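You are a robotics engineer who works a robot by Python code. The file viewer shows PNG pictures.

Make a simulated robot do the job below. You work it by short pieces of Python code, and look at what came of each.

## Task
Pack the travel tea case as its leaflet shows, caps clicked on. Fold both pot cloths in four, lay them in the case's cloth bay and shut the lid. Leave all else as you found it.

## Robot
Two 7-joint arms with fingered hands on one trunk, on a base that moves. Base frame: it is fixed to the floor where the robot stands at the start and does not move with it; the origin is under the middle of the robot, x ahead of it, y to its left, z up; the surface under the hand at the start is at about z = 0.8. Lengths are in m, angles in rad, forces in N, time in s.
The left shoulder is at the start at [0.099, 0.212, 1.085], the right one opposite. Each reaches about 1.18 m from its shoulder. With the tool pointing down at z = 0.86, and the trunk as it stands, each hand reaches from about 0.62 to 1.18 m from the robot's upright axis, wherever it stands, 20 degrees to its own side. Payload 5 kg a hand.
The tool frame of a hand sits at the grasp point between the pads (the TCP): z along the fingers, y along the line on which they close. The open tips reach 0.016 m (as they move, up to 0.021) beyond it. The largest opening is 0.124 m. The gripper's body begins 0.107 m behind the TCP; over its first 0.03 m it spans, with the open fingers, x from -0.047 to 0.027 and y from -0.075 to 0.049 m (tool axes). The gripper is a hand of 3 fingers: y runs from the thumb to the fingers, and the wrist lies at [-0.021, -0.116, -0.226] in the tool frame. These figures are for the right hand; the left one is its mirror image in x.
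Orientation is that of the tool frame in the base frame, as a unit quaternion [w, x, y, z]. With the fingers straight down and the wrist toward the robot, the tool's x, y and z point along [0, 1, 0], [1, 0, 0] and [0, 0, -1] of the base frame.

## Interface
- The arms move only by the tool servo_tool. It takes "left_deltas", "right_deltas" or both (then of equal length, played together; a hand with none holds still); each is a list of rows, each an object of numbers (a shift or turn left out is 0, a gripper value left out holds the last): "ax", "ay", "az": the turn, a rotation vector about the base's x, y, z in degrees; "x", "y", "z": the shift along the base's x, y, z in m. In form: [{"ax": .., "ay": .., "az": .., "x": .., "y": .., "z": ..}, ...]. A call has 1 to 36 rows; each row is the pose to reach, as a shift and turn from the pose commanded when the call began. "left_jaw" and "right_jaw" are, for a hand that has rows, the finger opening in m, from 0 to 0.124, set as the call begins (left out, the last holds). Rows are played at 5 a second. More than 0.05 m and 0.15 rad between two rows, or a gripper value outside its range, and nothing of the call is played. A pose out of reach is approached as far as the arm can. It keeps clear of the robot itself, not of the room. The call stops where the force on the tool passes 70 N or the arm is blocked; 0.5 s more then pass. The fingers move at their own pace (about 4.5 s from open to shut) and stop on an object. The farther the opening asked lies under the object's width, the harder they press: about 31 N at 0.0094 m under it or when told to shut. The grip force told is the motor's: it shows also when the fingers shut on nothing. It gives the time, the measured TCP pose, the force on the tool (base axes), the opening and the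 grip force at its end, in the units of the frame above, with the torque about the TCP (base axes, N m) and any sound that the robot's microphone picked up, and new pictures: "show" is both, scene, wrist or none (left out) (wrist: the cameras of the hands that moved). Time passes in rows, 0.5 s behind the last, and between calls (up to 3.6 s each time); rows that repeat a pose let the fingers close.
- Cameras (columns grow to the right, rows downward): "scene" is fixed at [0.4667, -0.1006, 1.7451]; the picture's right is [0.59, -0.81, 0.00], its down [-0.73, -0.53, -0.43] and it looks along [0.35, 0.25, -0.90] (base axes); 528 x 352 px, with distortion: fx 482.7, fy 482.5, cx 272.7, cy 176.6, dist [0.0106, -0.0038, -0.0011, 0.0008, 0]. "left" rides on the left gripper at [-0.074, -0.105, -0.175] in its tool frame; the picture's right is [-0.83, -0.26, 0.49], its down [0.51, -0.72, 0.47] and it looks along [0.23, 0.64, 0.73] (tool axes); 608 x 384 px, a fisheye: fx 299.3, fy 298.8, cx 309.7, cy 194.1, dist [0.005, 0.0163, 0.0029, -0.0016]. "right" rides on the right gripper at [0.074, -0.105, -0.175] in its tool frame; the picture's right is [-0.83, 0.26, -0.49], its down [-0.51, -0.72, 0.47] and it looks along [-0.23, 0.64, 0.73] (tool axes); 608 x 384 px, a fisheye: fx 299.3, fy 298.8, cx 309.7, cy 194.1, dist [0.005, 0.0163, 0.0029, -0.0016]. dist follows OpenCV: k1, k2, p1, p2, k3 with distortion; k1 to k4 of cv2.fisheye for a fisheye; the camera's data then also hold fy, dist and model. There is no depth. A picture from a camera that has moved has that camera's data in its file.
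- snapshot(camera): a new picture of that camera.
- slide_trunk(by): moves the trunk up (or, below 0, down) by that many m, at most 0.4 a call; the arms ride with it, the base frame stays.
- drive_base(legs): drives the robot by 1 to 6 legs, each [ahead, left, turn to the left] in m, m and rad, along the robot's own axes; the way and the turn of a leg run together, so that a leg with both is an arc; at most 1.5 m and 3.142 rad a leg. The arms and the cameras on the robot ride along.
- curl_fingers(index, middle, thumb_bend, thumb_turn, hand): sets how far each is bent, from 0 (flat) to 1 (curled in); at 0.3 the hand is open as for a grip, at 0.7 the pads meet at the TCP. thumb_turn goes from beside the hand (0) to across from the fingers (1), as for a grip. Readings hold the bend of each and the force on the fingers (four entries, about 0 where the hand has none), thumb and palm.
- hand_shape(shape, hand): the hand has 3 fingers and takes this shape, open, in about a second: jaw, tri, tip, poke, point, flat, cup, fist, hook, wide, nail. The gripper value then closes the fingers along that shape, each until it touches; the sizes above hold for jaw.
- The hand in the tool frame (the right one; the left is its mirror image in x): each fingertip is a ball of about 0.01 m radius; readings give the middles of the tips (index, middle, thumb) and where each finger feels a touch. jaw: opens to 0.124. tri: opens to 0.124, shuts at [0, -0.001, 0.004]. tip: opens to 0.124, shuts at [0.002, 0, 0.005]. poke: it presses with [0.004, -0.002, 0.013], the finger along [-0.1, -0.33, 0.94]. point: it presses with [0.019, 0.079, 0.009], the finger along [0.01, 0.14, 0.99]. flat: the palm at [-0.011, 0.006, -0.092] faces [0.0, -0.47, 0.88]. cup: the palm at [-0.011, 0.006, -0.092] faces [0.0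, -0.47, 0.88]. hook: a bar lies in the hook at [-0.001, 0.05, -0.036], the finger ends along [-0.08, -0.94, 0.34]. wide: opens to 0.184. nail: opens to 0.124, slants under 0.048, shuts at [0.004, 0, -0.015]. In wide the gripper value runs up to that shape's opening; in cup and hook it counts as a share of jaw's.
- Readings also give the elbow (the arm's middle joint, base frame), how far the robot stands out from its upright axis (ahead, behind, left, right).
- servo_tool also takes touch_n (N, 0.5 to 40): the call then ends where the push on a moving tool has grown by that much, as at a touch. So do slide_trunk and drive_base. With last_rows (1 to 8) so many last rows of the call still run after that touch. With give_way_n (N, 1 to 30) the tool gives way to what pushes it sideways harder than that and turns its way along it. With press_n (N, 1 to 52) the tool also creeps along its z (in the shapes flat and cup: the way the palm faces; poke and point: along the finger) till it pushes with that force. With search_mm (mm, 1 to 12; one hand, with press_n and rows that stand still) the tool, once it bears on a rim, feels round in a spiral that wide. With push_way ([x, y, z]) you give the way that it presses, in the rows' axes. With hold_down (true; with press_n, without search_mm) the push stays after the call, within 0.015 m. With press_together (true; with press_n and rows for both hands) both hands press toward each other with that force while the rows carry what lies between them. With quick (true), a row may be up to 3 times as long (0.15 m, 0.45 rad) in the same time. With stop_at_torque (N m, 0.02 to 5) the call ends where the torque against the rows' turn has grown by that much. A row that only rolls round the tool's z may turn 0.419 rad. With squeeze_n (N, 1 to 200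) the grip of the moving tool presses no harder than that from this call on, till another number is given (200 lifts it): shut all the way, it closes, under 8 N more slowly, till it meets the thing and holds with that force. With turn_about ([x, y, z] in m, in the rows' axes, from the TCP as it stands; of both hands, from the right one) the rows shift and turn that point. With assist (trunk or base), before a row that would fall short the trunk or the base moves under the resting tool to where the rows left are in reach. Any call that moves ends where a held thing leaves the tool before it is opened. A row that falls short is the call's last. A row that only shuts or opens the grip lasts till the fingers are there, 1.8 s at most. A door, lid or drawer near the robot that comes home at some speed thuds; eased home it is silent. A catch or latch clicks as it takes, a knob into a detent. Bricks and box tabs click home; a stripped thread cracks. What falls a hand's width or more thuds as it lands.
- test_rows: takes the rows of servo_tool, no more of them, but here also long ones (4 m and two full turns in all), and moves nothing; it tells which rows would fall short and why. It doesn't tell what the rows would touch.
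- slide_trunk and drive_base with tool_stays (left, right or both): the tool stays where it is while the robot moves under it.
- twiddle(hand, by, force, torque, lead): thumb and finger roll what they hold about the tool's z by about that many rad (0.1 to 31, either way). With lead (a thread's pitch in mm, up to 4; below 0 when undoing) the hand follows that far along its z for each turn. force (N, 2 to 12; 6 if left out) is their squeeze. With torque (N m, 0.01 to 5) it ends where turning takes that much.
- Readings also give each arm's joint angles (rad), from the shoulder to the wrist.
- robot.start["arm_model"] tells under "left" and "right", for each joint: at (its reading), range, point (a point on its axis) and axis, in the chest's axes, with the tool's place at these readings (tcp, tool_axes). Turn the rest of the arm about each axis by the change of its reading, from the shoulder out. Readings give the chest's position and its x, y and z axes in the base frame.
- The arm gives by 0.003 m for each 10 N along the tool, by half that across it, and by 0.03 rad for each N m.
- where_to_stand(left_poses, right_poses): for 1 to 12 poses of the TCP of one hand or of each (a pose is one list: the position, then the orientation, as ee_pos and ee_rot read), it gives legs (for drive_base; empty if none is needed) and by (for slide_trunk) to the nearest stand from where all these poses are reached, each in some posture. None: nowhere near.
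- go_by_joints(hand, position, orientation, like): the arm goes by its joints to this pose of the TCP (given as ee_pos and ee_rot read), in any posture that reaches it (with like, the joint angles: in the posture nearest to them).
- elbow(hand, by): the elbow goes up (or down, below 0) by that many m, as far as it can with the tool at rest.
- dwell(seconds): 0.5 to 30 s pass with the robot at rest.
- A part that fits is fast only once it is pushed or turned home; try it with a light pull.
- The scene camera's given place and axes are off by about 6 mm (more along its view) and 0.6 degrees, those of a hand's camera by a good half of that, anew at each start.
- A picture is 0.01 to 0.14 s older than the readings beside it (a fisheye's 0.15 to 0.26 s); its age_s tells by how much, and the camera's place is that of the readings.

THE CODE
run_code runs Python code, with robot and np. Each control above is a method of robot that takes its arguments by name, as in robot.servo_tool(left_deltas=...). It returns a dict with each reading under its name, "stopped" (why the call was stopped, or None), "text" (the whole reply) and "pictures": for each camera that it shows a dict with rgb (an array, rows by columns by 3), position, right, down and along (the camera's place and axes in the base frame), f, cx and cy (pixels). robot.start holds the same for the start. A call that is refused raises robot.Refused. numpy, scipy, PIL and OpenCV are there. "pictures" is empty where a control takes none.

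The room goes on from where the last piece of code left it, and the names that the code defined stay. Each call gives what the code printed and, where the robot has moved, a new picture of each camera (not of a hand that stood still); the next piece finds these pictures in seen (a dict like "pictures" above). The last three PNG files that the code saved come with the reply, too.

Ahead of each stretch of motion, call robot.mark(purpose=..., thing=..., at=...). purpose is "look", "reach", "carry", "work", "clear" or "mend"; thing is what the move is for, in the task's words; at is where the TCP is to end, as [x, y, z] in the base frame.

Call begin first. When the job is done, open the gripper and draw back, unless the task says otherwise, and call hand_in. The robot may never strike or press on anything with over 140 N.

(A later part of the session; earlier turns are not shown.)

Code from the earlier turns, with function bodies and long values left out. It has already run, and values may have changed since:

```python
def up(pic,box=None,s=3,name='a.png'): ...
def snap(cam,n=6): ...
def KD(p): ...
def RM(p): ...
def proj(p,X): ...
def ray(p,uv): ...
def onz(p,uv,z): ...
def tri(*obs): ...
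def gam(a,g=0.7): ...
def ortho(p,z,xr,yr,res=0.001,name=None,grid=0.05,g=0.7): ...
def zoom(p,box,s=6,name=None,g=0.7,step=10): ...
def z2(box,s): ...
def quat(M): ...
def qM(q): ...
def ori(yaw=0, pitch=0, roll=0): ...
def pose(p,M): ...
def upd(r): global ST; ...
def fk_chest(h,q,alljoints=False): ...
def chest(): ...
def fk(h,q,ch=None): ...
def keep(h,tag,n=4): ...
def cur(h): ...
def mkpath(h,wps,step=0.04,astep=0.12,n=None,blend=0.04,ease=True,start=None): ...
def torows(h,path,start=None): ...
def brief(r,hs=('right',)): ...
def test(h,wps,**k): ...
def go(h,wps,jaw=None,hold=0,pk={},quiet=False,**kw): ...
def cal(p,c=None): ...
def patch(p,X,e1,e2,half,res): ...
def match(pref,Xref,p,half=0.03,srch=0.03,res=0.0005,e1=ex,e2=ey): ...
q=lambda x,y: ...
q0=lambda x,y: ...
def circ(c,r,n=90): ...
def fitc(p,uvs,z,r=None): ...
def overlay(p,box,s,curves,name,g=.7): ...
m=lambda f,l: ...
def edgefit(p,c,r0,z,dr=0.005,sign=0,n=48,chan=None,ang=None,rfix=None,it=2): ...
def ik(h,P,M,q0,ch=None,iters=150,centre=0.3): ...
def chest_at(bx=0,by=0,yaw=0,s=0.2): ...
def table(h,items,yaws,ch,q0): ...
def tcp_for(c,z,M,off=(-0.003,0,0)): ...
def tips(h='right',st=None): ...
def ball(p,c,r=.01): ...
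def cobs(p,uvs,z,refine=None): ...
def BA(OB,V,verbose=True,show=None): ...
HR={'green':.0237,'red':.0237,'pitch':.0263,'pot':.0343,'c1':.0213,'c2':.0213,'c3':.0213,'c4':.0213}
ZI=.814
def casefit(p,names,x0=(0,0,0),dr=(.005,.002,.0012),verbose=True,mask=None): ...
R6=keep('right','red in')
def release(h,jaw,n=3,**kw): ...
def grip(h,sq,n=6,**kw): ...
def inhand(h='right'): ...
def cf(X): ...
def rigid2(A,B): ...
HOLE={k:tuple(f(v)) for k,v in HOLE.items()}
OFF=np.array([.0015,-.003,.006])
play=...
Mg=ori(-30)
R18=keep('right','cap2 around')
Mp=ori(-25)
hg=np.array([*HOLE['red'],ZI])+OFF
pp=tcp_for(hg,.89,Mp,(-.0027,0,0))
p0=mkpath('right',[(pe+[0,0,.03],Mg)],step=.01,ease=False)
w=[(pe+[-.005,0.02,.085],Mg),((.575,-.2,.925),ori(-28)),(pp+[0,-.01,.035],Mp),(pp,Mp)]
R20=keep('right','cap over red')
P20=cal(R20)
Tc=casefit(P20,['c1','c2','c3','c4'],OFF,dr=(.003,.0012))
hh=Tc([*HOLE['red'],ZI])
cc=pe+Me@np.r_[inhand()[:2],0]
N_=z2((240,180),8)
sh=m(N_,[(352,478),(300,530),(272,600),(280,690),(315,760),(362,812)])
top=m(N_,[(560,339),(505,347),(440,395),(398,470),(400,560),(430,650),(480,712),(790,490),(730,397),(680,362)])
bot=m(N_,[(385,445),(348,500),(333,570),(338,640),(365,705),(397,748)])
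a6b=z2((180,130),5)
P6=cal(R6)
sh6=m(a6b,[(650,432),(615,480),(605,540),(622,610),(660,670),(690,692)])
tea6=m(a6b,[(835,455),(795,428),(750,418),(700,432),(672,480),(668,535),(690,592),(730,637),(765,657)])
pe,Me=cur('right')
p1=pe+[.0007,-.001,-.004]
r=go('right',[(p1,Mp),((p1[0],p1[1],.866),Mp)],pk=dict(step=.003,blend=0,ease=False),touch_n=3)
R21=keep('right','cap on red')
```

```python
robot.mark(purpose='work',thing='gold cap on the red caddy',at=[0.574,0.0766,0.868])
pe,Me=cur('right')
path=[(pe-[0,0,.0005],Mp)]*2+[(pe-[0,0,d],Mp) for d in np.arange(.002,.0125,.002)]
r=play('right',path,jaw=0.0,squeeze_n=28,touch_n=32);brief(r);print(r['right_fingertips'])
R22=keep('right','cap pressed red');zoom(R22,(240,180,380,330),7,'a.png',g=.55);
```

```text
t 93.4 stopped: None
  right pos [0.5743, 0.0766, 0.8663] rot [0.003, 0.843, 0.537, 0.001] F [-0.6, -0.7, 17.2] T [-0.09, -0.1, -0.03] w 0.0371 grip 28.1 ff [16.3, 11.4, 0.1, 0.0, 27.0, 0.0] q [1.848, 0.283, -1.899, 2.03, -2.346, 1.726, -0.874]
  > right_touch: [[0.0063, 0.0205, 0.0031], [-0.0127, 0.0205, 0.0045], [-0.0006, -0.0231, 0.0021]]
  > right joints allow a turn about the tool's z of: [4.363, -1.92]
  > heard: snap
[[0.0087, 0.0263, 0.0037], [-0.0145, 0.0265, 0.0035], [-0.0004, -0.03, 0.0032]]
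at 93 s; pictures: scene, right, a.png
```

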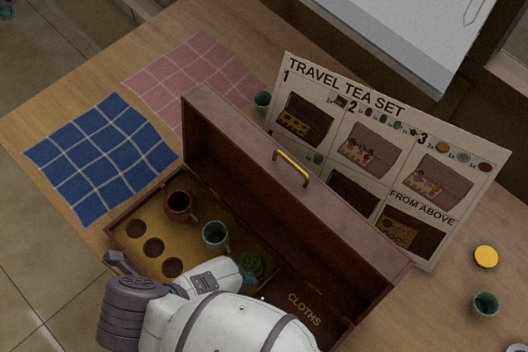

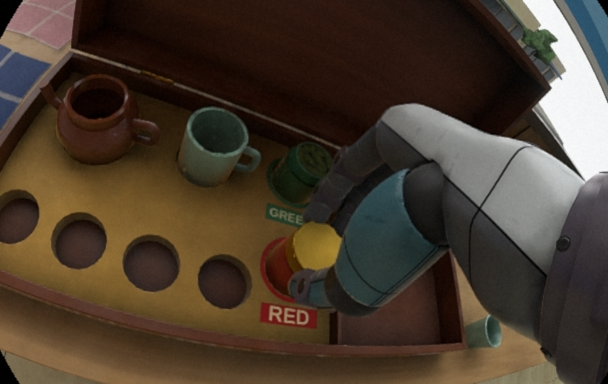

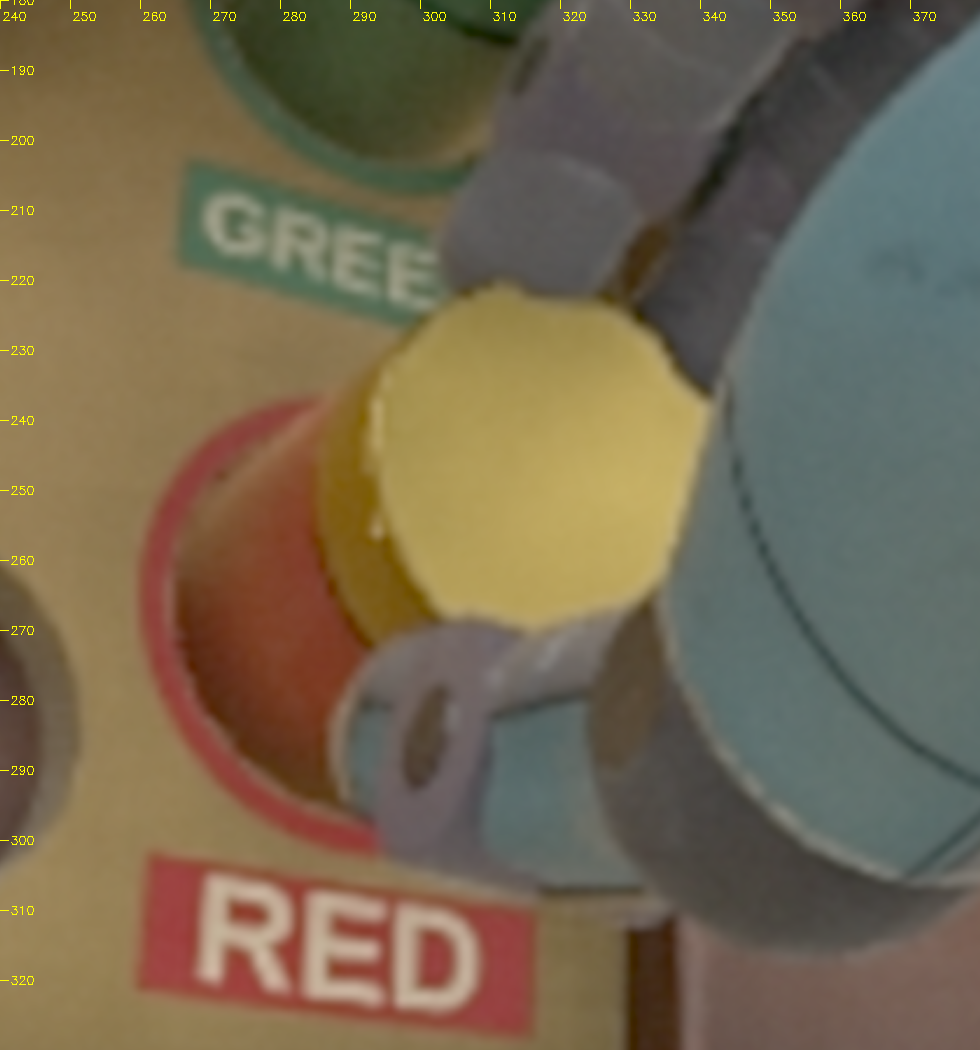

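```python
CMD={}
def cmd(h): return CMD.get(h) or cur(h)
def play(h,path,jaw=None,start=None,**kw):
    a={h+'_deltas':torows(h,path,start or cmd(h))}
    if jaw is not None:a[h+'_jaw']=jaw
    r=upd(robot.servo_tool(**a,**kw))
    CMD[h]=None if (r['stopped'] or 'press_n' in kw or 'give_way_n' in kw) else path[-1]
    return r
def go(h,wps,jaw=None,hold=0,pk={},quiet=False,**kw):
    path=mkpath(h,wps,start=cmd(h),**pk);path+=[path[-1]]*hold
    r=play(h,path,jaw,**kw)
    if not quiet: brief(r,(h,))
    return r
def release(h,jaw,n=3,**kw): return play(h,[cmd(h)]*n,jaw,**kw)
def grip(h,sq,n=6,**kw):
    r=play(h,[cmd(h)]*n,0.0,squeeze_n=sq,**kw)
    print('grip w',r[h+'_width'],'force',r[h+'_grip_force'],r[h+'_finger forces'],r.get(h+'_touch'),r[h+'_contact_force'],r['stopped']);return r
CMD['right']=path[-1]
x,y=pe[:2]
r=play('right',[(np.array([x,y,z]),Mp) for z in(.866,.871,.874,.874)],jaw=0.0,squeeze_n=15);brief(r)
R23=keep('right','cap pull red');zoom(R23,(240,180,380,330),7,'a.png',g=.55);
```

```text
t 94.6 stopped: None
  right pos [0.5744, 0.076, 0.8739] rot [0.002, 0.843, 0.537, -0.001] F [-0.2, 0.1, -0.5] T [0.0, -0.04, -0.01] w 0.0362 grip 10.5 ff [6.9, 4.9, 0.0, 0.0, 10.2, 0.1] q [1.859, 0.288, -1.888, 2.04, -2.332, 1.731, -0.878]
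  > right_touch: [[0.0047, 0.0207, 0.004], [-0.012, 0.0195, 0.0042], [0.0001, -0.0232, 0.0024]]
  > right joints allow a turn about the tool's z of: [4.363, -1.745]
at 95 s; pictures: scene, right, a.png
```

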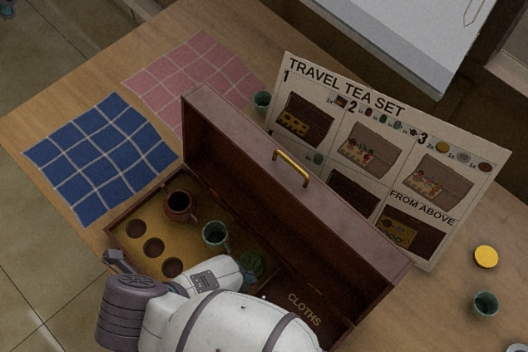

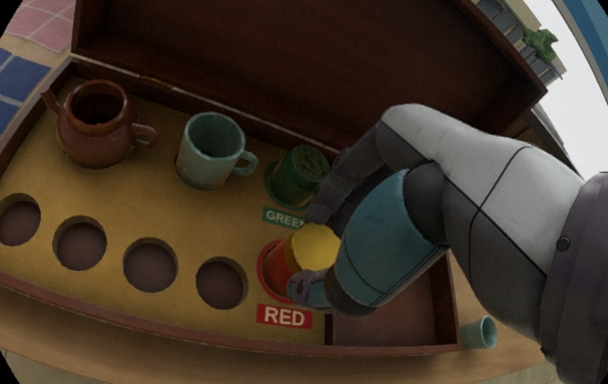

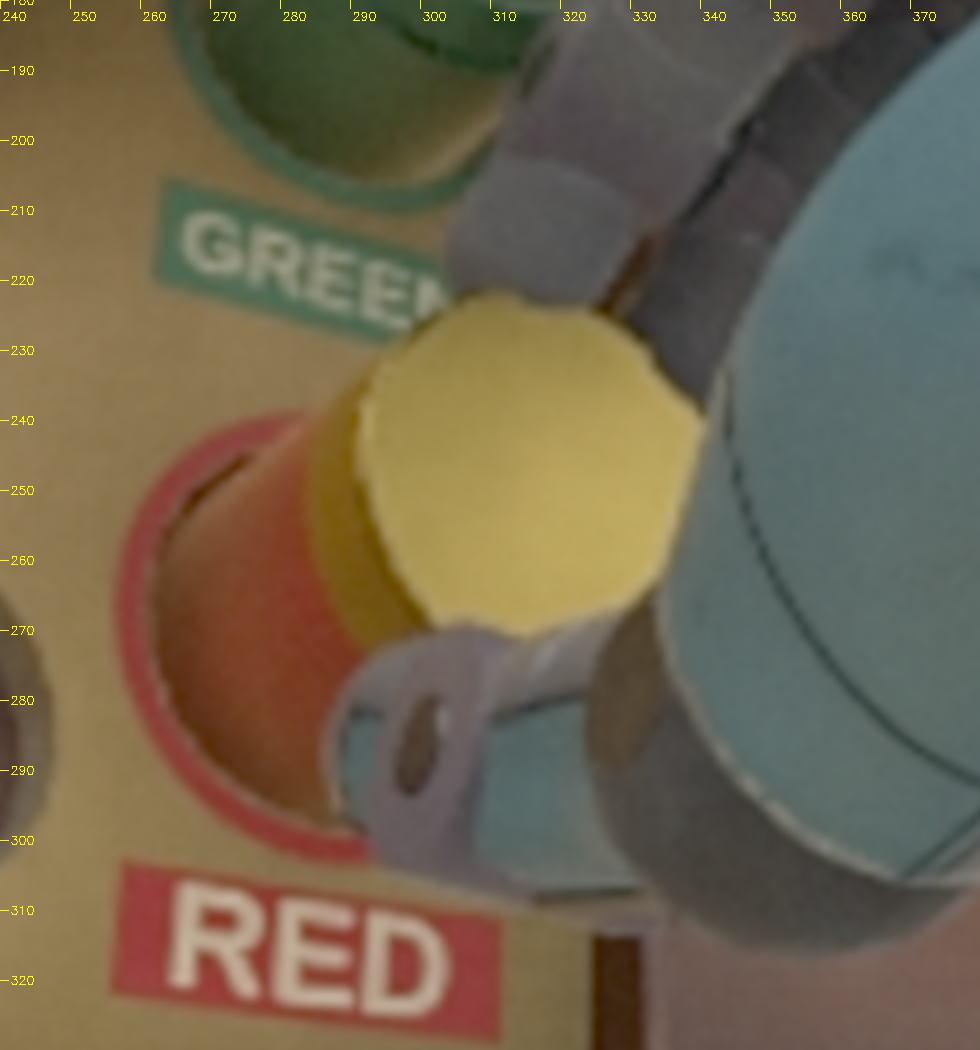

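```python
r=play('right',[(np.array([x,y,z]),Mp) for z in(.871,.8685,.8685)]);print(r['right_contact_force'])
robot.mark(purpose='clear',thing='gold cap',at=[0.574,0.07,0.92])
r=release('right',.06,2)
pe,Me=cmd('right');Mg=ori(-15);c1=(.9523,-.3025)
pg=tcp_for(c1,.85,Mg,(-.0035,0,0))
w=[(pe+[0,0,.05],Mp),((.585,-.2,.925),ori(-25)),((.72,-.385,.925),ori(-20)),((.9,-.36,.91),Mg),(pg+[0,0,.02],Mg),(pg,Mg)]
t=test('right',w,step=.045,blend=.04)
if 'every row' in t['text']:
    robot.mark(purpose='reach',thing='second gold cap',at=[.953,-.299,.816])
    r=go('right',w,pk=dict(step=.045,blend=.04),hold=1,jaw=.06)
    R24=keep('right','cap1 above');P24=cal(R24);S7=keep('scene','cap on red',8)
    print(edgefit(P24,c1,.023,.811,.004))
    overlay(P24,(220,170,380,340),6,[circ((*c1,.811),.023),circ((*c1,.80),.0232)],'a.png',g=.55);
```

```text
[0.1, 0.4, 1.8]
21 every row is in reach
right fingertips at the last pose, as now bent (base frame): [[0.993, -0.301, 0.846], [0.988, -0.324, 0.846], [0.914, -0.288, 0.847]]
t 102.1 stopped: None
  right pos [0.9535, -0.2999, 0.8502] rot [-0.002, 0.793, 0.609, 0.002] F [0.0, 0.1, -0.4] T [0.0, -0.05, -0.01] w 0.0605 grip 0.0 ff [0.1, 0.1, 0.0, 0.0, 0.1, 0.0] q [1.916, 0.627, -1.963, 1.171, -2.087, 0.78, -1.972]
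  > right joints allow a turn about the tool's z of: [1.396, -0.524]
(array([ 0.9529, -0.3027,  0.811 ]), 0.0228, 0.2)
at 102 s; pictures: scene, right, a.png
```

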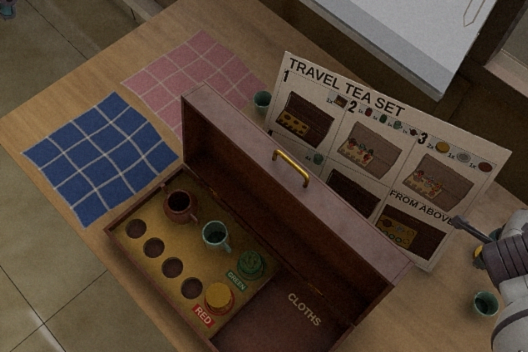

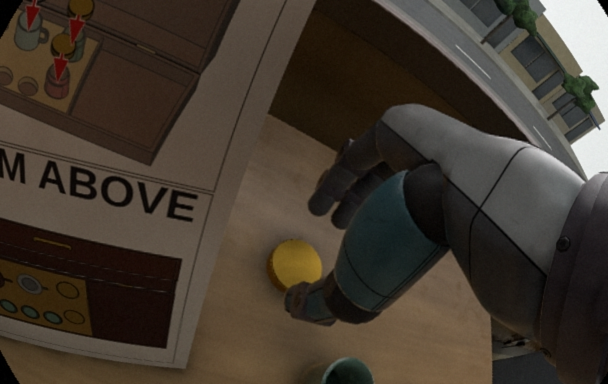

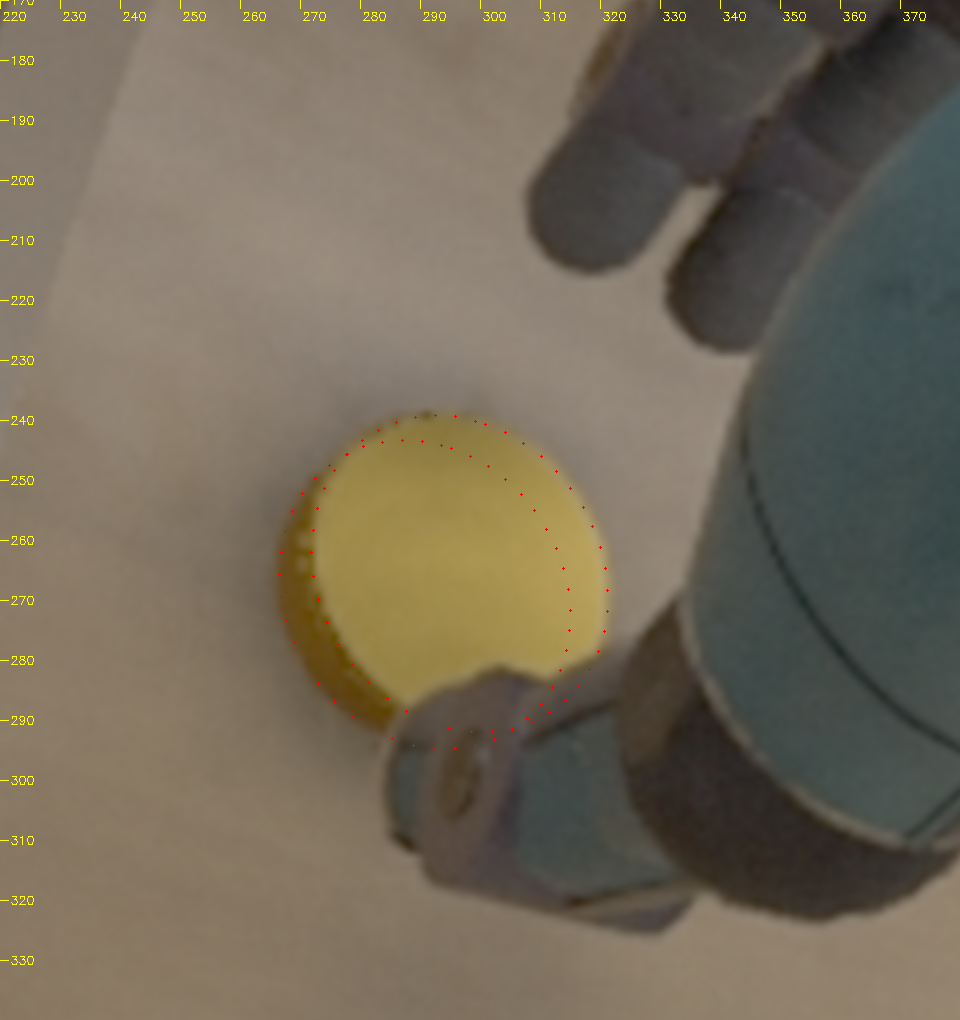

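```python
pg=tcp_for((.9529,-.3027),.824,Mg,(-.003,0,0))
path=[(pg+[0,0,d],Mg) for d in(.018,.009,.002)]
r=play('right',path,jaw=.058)
r=go('right',[(pg-[0,0,.014],Mg)],pk=dict(step=.002,ease=False),touch_n=2)
r=grip('right',9,n=6,press_n=3);print(r['right_ee_pos'],inhand())
R25=keep('right','cap1 gripped');zoom(R25,(260,180,370,330),6,'a.png',g=.5);
```

```text
t 104.9 stopped: stopped in row 7 (right hand): the force on the tool changed by as much as was asked; the commanded pose now lies on the row's line, as far along as the tool got
  right pos [0.9536, -0.3001, 0.8172] rot [-0.002, 0.793, 0.609, 0.002] F [-0.1, -0.3, 0.1] T [0.05, -0.01, 0.02] w 0.0589 grip 0.1 ff [0.0, 0.0, 0.1, 0.0, 0.0, 0.0] q [1.871, 0.606, -1.963, 1.129, -2.112, 0.745, -1.958]
  > right joints allow a turn about the tool's z of: [1.396, -0.349]
  > stopped in row 7 (right hand): the force on the tool changed by as much as was asked; the commanded pose now lies on the row's line, as far along as the tool got
grip w 0.0394 force 9.5 [5.3, 3.5, 0.0, 0.0, 9.2, 0.0] [[0.0069, 0.0224, 0.0066], [-0.014, 0.0209, 0.005], [0.0, -0.0248, 0.0052]] [-0.4, -0.4, 3.2] None
[0.9535, -0.3, 0.8172] [-0.00450638  0.00047464  0.03027485]
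at 108 s; pictures: scene, right, a.png
```

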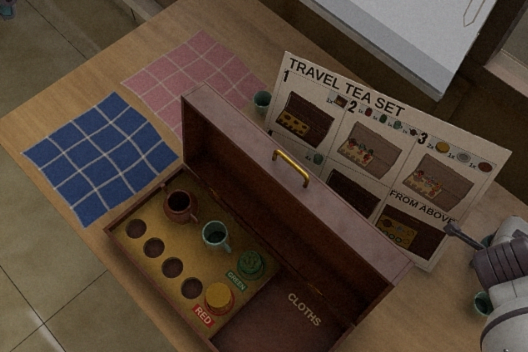

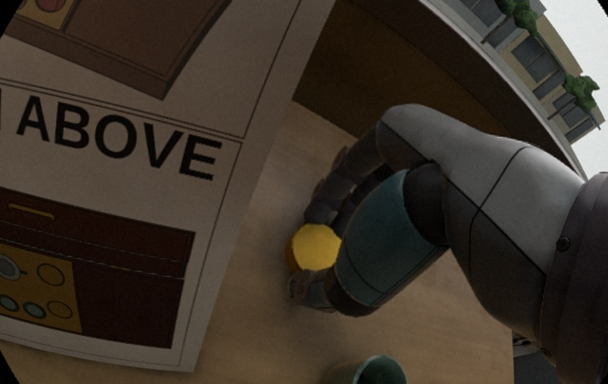

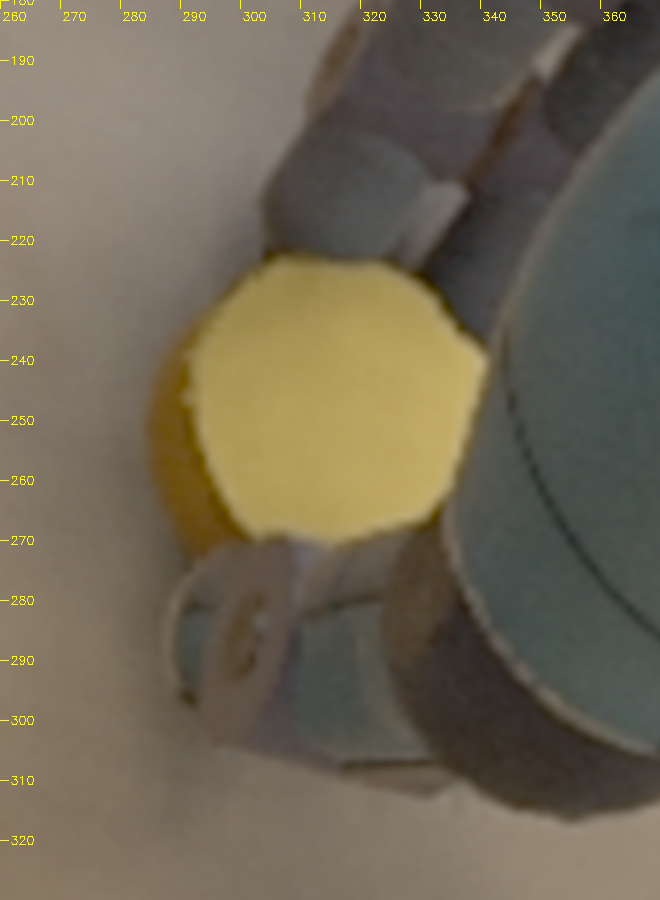

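```python
robot.mark(purpose='carry',thing='second gold cap',at=[0.663,0.067,0.87])
pe,Me=cur('right');Mp=ori(-25)
hg=np.array([*HOLE['green'],ZI])+OFF
pp=np.array([hg[0]+.0015,hg[1]+.002,.889])
p0=mkpath('right',[(pe+[0,0,.03],Mg)],step=.01,ease=False)
w=[(pe+[-.02,-.03,.085],Mg),((.72,-.385,.925),ori(-20)),((.575,-.21,.925),ori(-25)),((.61,0.02,.925),Mp),(pp+[-.005,0,.025],Mp),(pp,Mp)]
p1=mkpath('right',w,step=.042,blend=.035,start=p0[-1])
r=play('right',p0+p1+p1[-1:]);brief(r)
R26=keep('right','cap over green');P26=cal(R26)
pe,Me=cur('right');cc=pe+Me@np.r_[inhand()[:2],0];print(cc,hg)
overlay(P26,(240,180,380,330),8,[circ((*hg[:2],.8205),.0291)],'a.png',g=.45);
```

```text
t 113.5 stopped: None
  right pos [0.6629, 0.0672, 0.8877] rot [0.001, 0.842, 0.54, -0.001] F [0.3, 0.1, 0.1] T [0.0, 0.07, -0.02] w 0.0381 grip 9.2 ff [5.2, 3.2, 0.0, 0.0, 8.1, 0.1] q [1.901, 0.316, -1.861, 1.878, -2.306, 1.611, -1.047]
  > right_touch: [[0.0058, 0.0216, 0.0048], [-0.0145, 0.0209, 0.0055], [0.0007, -0.0218, 0.0042]]
  > right joints allow a turn about the tool's z of: [4.538, -1.571]
[0.66130249 0.06410663 0.88770951] [0.66145925 0.06503646 0.82      ]
at 113 s; pictures: scene, right, a.png
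```

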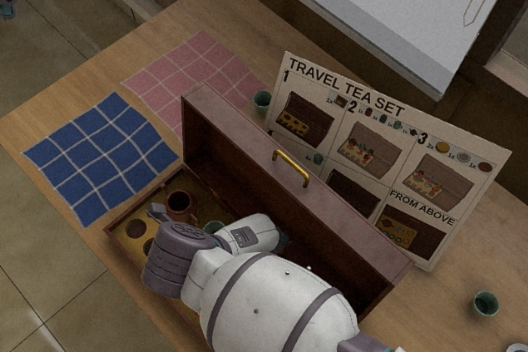

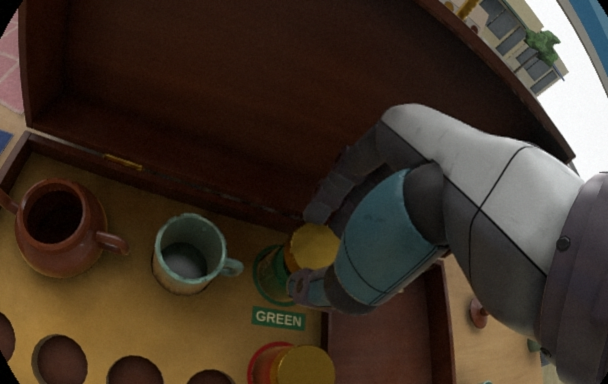

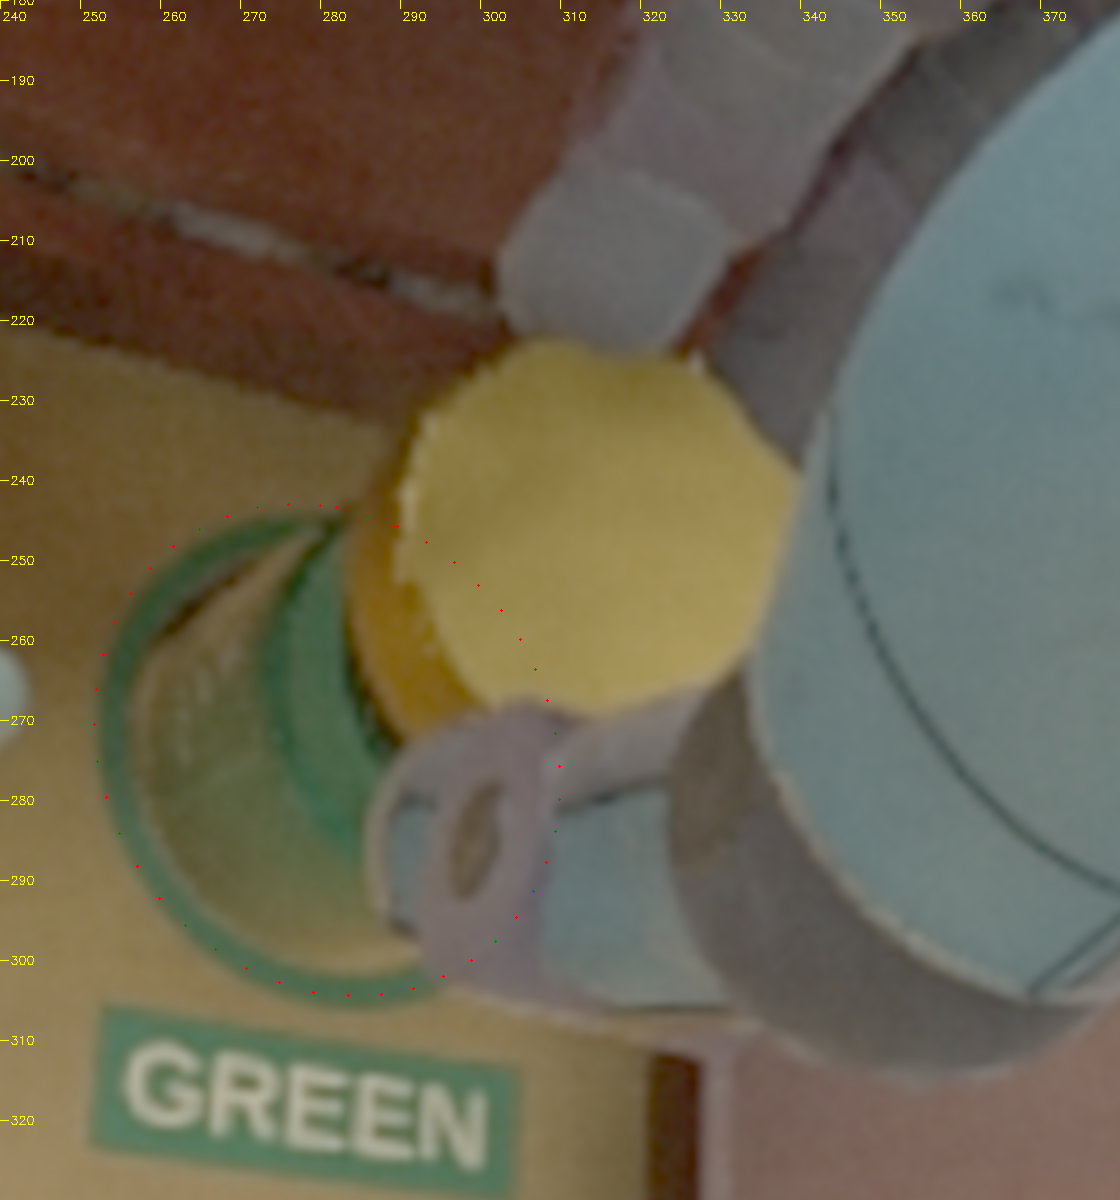

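```python
print('ring',fitc(P26,m(N_,[(300,511),(205,535),(130,610),(98,720),(112,820),(168,918),(260,987),(350,1010),(430,993)]),.8205))
sh=m(N_,[(322,530),(280,585),(263,660),(277,740),(310,805),(348,848)])
print('shoulder',fitc(P26,sh,.8514),fitc(P26,sh,.8514,.0225))
top=m(N_,[(560,339),(515,345),(445,395),(403,470),(403,560),(432,640),(478,700),(795,480),(740,402),(690,362)])
print('cap top',fitc(P26,top,pe[2]-.005),fitc(P26,top,pe[2]-.005,.0235))
bot=m(N_,[(390,445),(355,495),(343,560),(348,630),(372,695),(400,738)])
print('cap bottom',fitc(P26,bot,pe[2]-.0165),fitc(P26,bot,pe[2]-.0165,.0235))
```

```text
ring (array([0.6602, 0.0646, 0.8205]), np.float64(0.0293), np.float64(0.3))
shoulder (array([0.6591, 0.0657, 0.8514]), np.float64(0.0219), np.float64(0.1)) (array([0.6591, 0.0649, 0.8514]), 0.0225, np.float64(0.2))
cap top (array([0.6632, 0.0642, 0.8827]), np.float64(0.0231), np.float64(0.7)) (array([0.6628, 0.0639, 0.8827]), 0.0235, np.float64(1.0))
cap bottom (array([0.6619, 0.066 , 0.8712]), np.float64(0.0221), np.float64(0.2)) (array([0.6619, 0.0645, 0.8712]), 0.0235, np.float64(0.3))
at 113 s; pictures: none, as the robot has not moved
```

```python
CMD['right']=None
pe,Me=cur('right');p1=pe+[-.0032,.0007,-.003]
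r=go('right',[(p1,Mp),((p1[0],p1[1],.866),Mp)],pk=dict(step=.003,blend=0,ease=False),touch_n=3)
R27=keep('right','cap on green');zoom(R27,(240,180,380,330),7,'a.png',g=.45);
```

```text
t 115.6 stopped: stopped in row 8 (right hand): the force on the tool changed by as much as was asked; the commanded pose now lies on the row's line, as far along as the tool got
  right pos [0.6597, 0.0677, 0.8722] rot [0.001, 0.844, 0.536, -0.001] F [0.0, 0.3, 1.3] T [-0.04, -0.02, -0.02] w 0.0384 grip 8.4 ff [4.7, 4.0, 0.0, 0.1, 8.3, 0.0] q [1.881, 0.307, -1.874, 1.868, -2.325, 1.609, -1.026]
  > right_touch: [[0.0061, 0.0219, 0.005], [-0.0131, 0.0203, 0.0054], [-0.0002, -0.0224, 0.0042]]
  > right joints allow a turn about the tool's z of: [4.538, -1.571]
  > stopped in row 8 (right hand): the force on the tool changed by as much as was asked; the commanded pose now lies on the row's line, as far along as the tool got
at 116 s; pictures: scene, right, a.png
```

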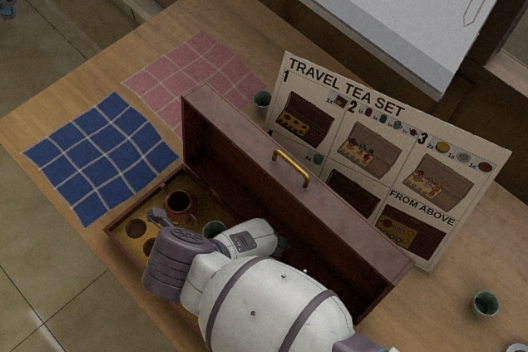

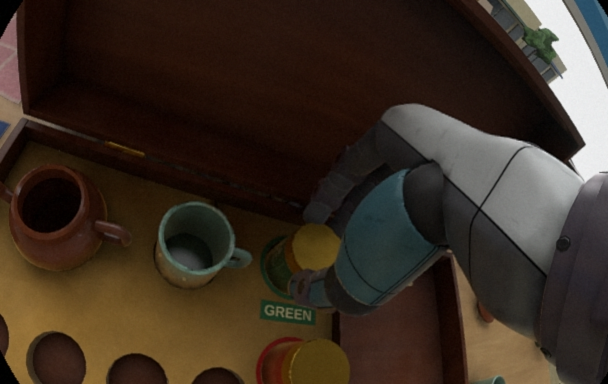

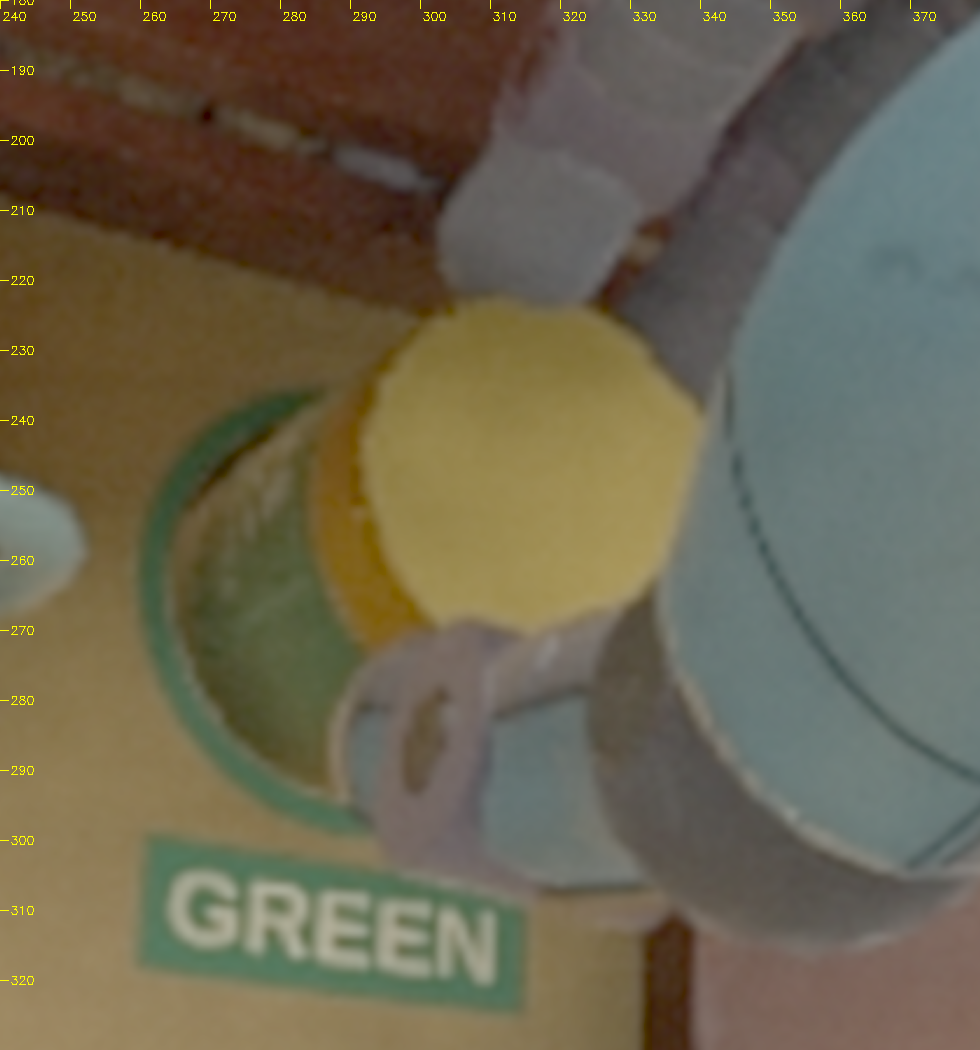

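```python
robot.mark(purpose='work',thing='gold cap on the green caddy',at=[0.66,0.0677,0.868])
pe,Me=cur('right');x,y=pe[:2]
path=[(pe-[0,0,.0005],Mp)]*2+[(pe-[0,0,d],Mp) for d in np.arange(.002,.0125,.002)]
r=play('right',path,jaw=0.0,squeeze_n=28,touch_n=32);brief(r)
if 'snap' in r['text'] or 'click' in r['text']:
    r=play('right',[(np.array([x,y,z]),Mp) for z in(.866,.872,.875,.875)],jaw=0.0,squeeze_n=15);brief(r)
R28=keep('right','cap pull green');zoom(R28,(240,180,380,330),7,'a.png',g=.45);
```

```text
t 117.4 stopped: None
  right pos [0.6603, 0.0678, 0.8678] rot [0.003, 0.845, 0.535, 0.002] F [1.2, -0.2, 17.9] T [-0.09, -0.19, 0.01] w 0.0365 grip 27.6 ff [17.5, 13.0, 0.0, 0.0, 28.5, 0.0] q [1.874, 0.304, -1.88, 1.862, -2.337, 1.604, -1.023]
  > right_touch: [[0.0074, 0.0211, 0.0041], [-0.0134, 0.0208, 0.0041], [-0.0011, -0.0215, 0.0018]]
  > right joints allow a turn about the tool's z of: [4.538, -1.571]
  > heard: snap
t 118.4 stopped: None
  right pos [0.6596, 0.0676, 0.8745] rot [0.001, 0.844, 0.536, -0.002] F [0.3, 0.2, -0.6] T [-0.02, 0.03, -0.02] w 0.0355 grip 15.2 ff [8.8, 6.1, 0.0, 0.1, 14.4, 0.0] q [1.885, 0.309, -1.873, 1.871, -2.321, 1.611, -1.028]
  > right_touch: [[0.0068, 0.021, 0.0047], [-0.0146, 0.0202, 0.0058], [0.0, -0.0216, 0.0042]]
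  > right joints allow a turn about the tool's z of: [4.538, -1.571]
at 119 s; pictures: scene, a.png
```

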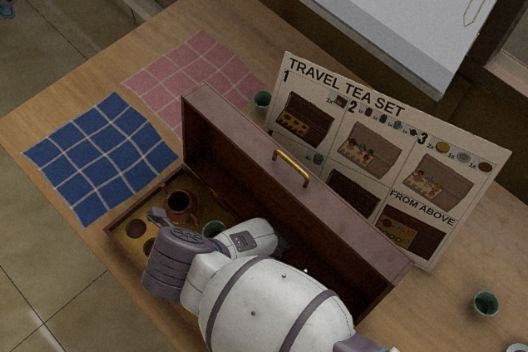

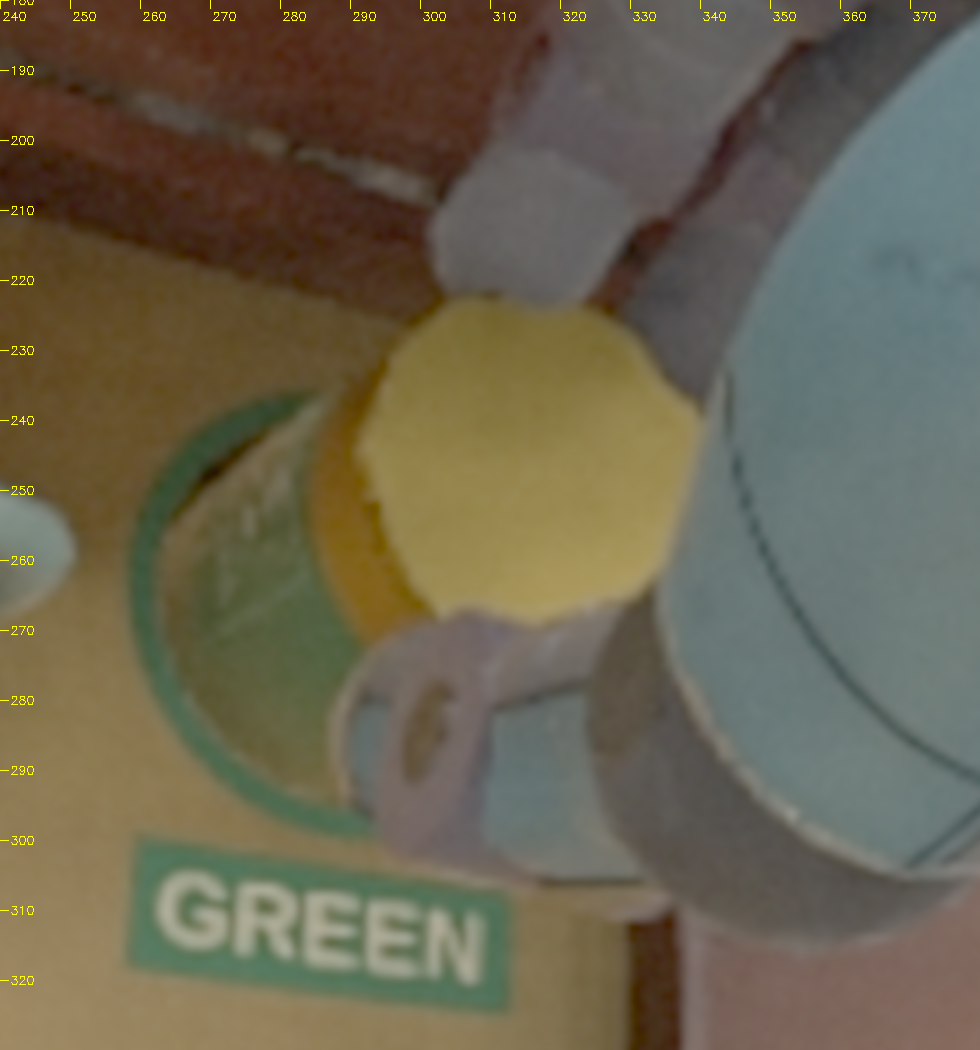

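```python
r=play('right',[(np.array([x,y,z]),Mp) for z in(.872,.8697,.8697)]);print(r['right_contact_force'])
robot.mark(purpose='clear',thing='second gold cap',at=[0.65,0.06,0.915])
r=release('right',.054,2)
pe,Me=cmd('right');Mg=ori(-30);cs=(.811,-.438)
pg=tcp_for(cs,.85,Mg,(-.0035,0,0))
w=[(pe+[0,0,.045],Mp),((.58,-.15,.925),ori(-27)),((.60,-.27,.92),ori(-28)),((.76,-.42,.89),Mg),(pg+[0,0,.015],Mg),(pg,Mg)]
t=test('right',w,step=.045,blend=.04)
if 'every row' in t['text']:
    path=mkpath('right',w,step=.045,blend=.04,start=cmd('right'))
    r=play('right',path[:3])
    robot.mark(purpose='reach',thing='strainer',at=[.813,-.435,.817])
    r=play('right',path[3:]+path[-1:],jaw=.078);brief(r)
    R29=keep('right','strainer above');P29=cal(R29);S8=keep('scene','caps on',8)
    print(edgefit(P29,cs,.031,.811,.004),edgefit(P29,cs,.0165,.811,.004))
    overlay(P29,(220,170,380,340),6,[circ((*cs,.811),.031),circ((*cs,.811),.0165)],'a.png',g=.55);zoom(R18,(155,30,245,105),10,'b.png',g=.5)
```

```text
[0.1, 0.4, 2.3]
18 every row is in reach
right fingertips at the last pose, as now bent (base frame): [[0.848, -0.446, 0.845], [0.837, -0.466, 0.845], [0.78, -0.416, 0.846]]
t 125.8 stopped: None
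  right pos [0.8134, -0.4351, 0.8496] rot [0.0, 0.866, 0.501, 0.001] F [0.1, -0.3, 0.1] T [0.07, 0.01, 0.03] w 0.0762 grip 0.0 ff [0.1, 0.0, 0.0, 0.1, 0.1, 0.1] q [1.944, 0.984, -1.986, 1.576, -2.314, 0.956, -1.642]
  > right joints allow a turn about the tool's z of: [2.793, -0.698]
(array([ 0.8092, -0.4378,  0.811 ]), 0.029, 0.36) (array([ 0.8092, -0.438 ,  0.811 ]), 0.0178, 0.13)
at 126 s; pictures: scene, right, a.png, b.png
```

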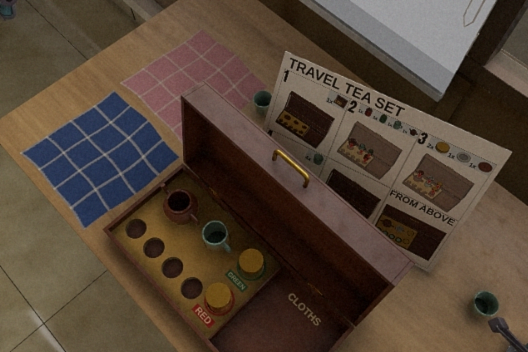

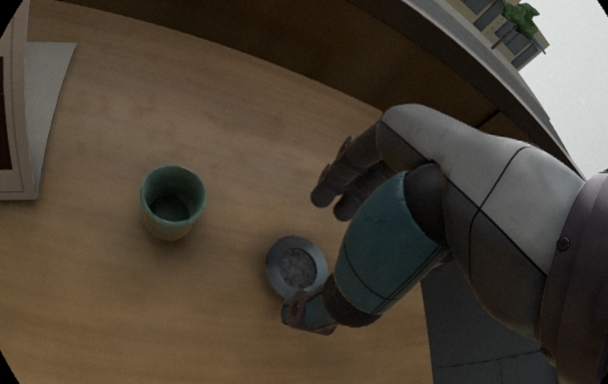

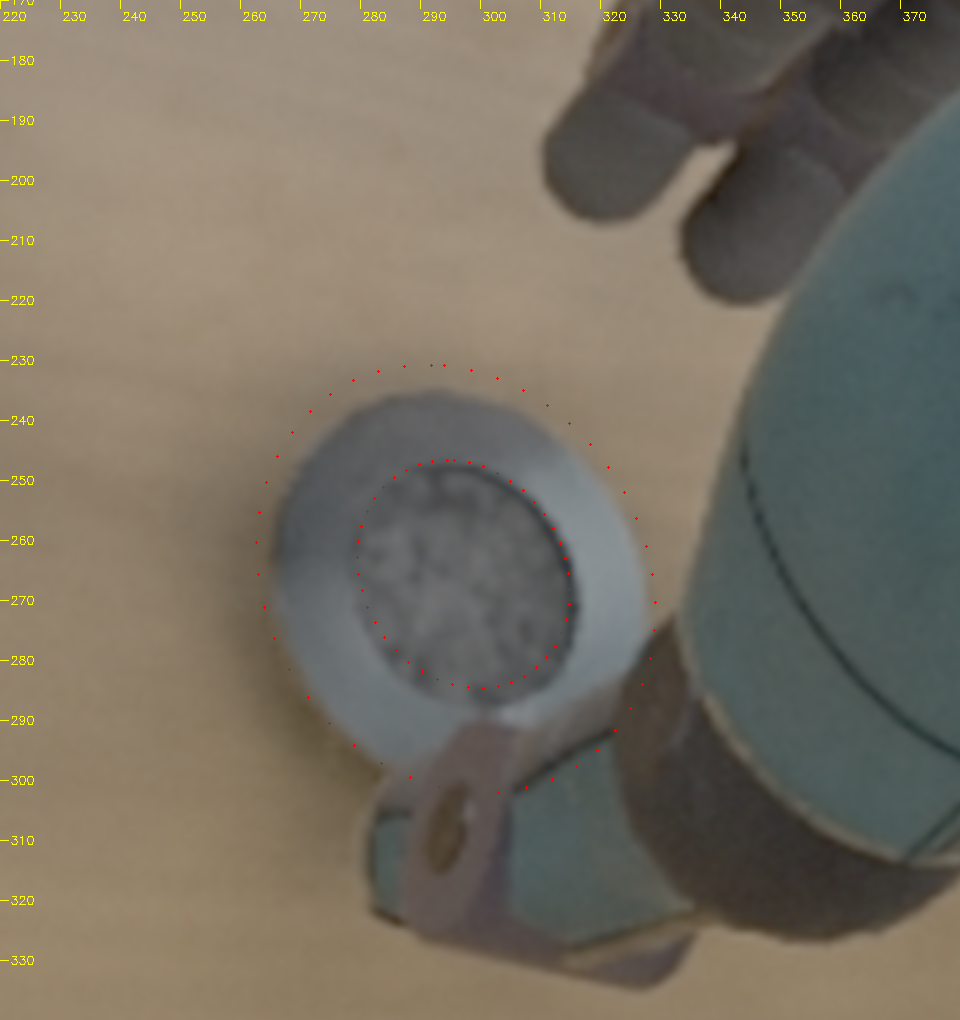

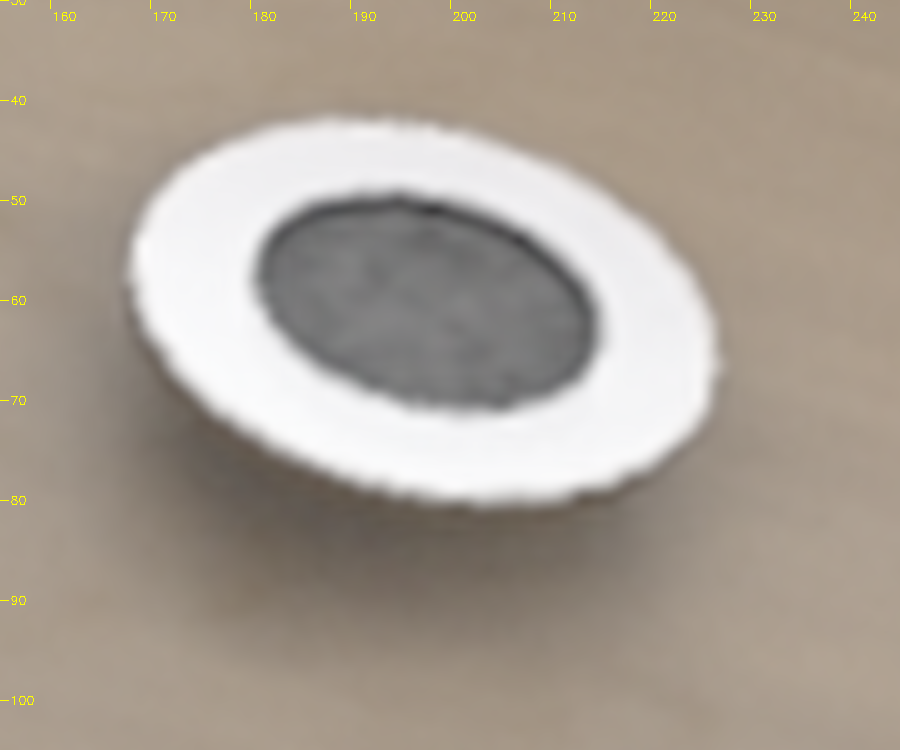

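```python
pg=tcp_for((.8092,-.4378),.823,Mg,(-.0035,0,0))
r=play('right',[(pg+[0,0,d],Mg) for d in(.018,.008,.001)],jaw=.068)
r=go('right',[(pg-[0,0,.012],Mg)],pk=dict(step=.002,ease=False),touch_n=2)
r=grip('right',8,n=6,press_n=2);print(r['right_ee_pos'],inhand(),r['right_fingertips'])
R30=keep('right','strainer gripped');zoom(R30,(260,180,370,330),6,'a.png',g=.5);
```

```text
t 128.6 stopped: stopped in row 6 (right hand): the force on the tool changed by as much as was asked; the commanded pose now lies on the row's line, as far along as the tool got
  right pos [0.8119, -0.4353, 0.8173] rot [0.0, 0.866, 0.501, 0.001] F [-0.2, -0.2, 0.1] T [0.01, -0.08, 0.0] w 0.0678 grip 0.0 ff [0.0, 0.3, 0.0, 0.0, 0.0, 0.0] q [1.894, 0.967, -1.984, 1.546, -2.354, 0.925, -1.609]
  > right_touch: [-, [-0.0103, 0.0417, 0.0161], -]
  > right joints allow a turn about the tool's z of: [2.618, -0.698]
  > stopped in row 6 (right hand): the force on the tool changed by as much as was asked; the commanded pose now lies on the row's line, as far along as the tool got
grip w 0.0499 force 7.7 [4.3, 3.9, 0.1, 0.0, 8.8, 0.0] [[0.0055, 0.0267, 0.0055], [-0.013, 0.0267, 0.0053], [0.0011, -0.0301, 0.0061]] [0.3, -0.3, 2.2] None
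[0.8114, -0.4345, 0.8171] [-0.0057833  -0.00083489  0.03667318] [[0.0086, 0.0329, 0.0053], [-0.0156, 0.0345, 0.0054], [0.0003, -0.037, 0.0029]]
at 131 s; pictures: scene, right, a.png
```

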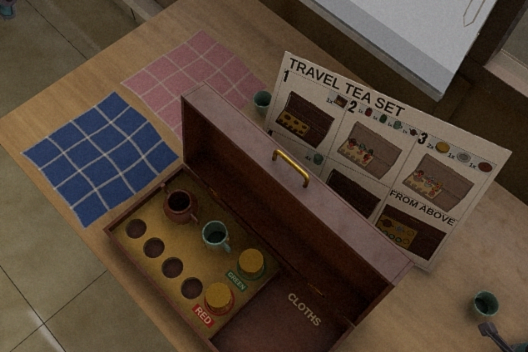

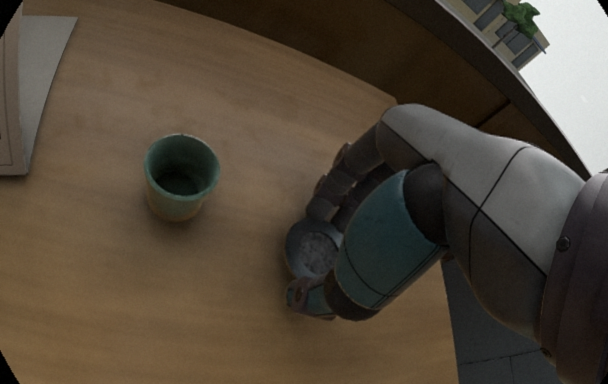

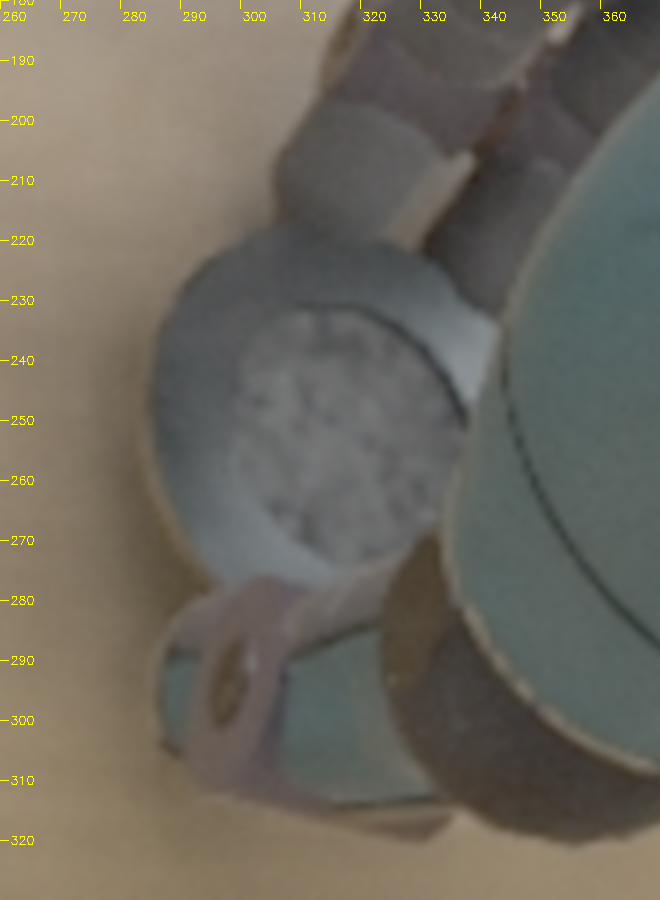

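```python
robot.mark(purpose='carry',thing='strainer',at=[0.665,0.157,0.873])
pe,Me=cur('right');Mp=ori(-20)
hg=np.array([.664,.1537,.865])
pp=tcp_for(hg,.894,Mp,(-.004,-.001,0))
p0=mkpath('right',[(pe+[0,0,.03],Mg)],step=.01,ease=False)
w=[(pe+[-.04,.01,.085],Mg),((.60,-.27,.925),ori(-28)),((.575,-.13,.925),ori(-25)),((.62,0.11,.925),Mp),(pp+[-.005,0,.022],Mp),(pp,Mp)]
p1=mkpath('right',w,step=.04,blend=.035,start=p0[-1])
r=play('right',p0+p1+p1[-1:]);brief(r)
R31=keep('right','strainer over');P31=cal(R31)
pe,Me=cur('right');cc=pe+Me@np.r_[inhand()[:2],0];print(cc,hg)
print(edgefit(P31,cc,.029,pe[2]-.005,.003,ang=(20,130)),edgefit(P31,cc,.0178,pe[2]-.005,.003,ang=(-60,140)))
overlay(P31,(240,180,380,330),8,[circ((*hg[:2],.8205),.0265),circ(hg,.0245)],'a.png',g=.45);
```

```text
t 136.7 stopped: None
  right pos [0.6661, 0.1568, 0.8927] rot [0.0, 0.819, 0.574, 0.0] F [0.0, -0.4, 0.2] T [0.08, 0.03, 0.04] w 0.0496 grip 9.0 ff [3.7, 3.4, 0.1, 0.0, 7.3, 0.0] q [1.876, 0.157, -1.822, 1.747, -2.304, 1.604, -1.11]
  > right_touch: [[0.0055, 0.0255, 0.0048], [-0.013, 0.028, 0.0056], [0.0003, -0.0279, 0.0048]]
  > right joints allow a turn about the tool's z of: [4.538, -1.571]
[0.66337011 0.151769   0.8927    ] [0.664  0.1537 0.865 ]
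(array([0.6644, 0.1521, 0.8877]), 0.0298, 0.17) (array([0.6645, 0.153 , 0.8877]), 0.0177, 0.13)
at 137 s; pictures: scene, right, a.png
```

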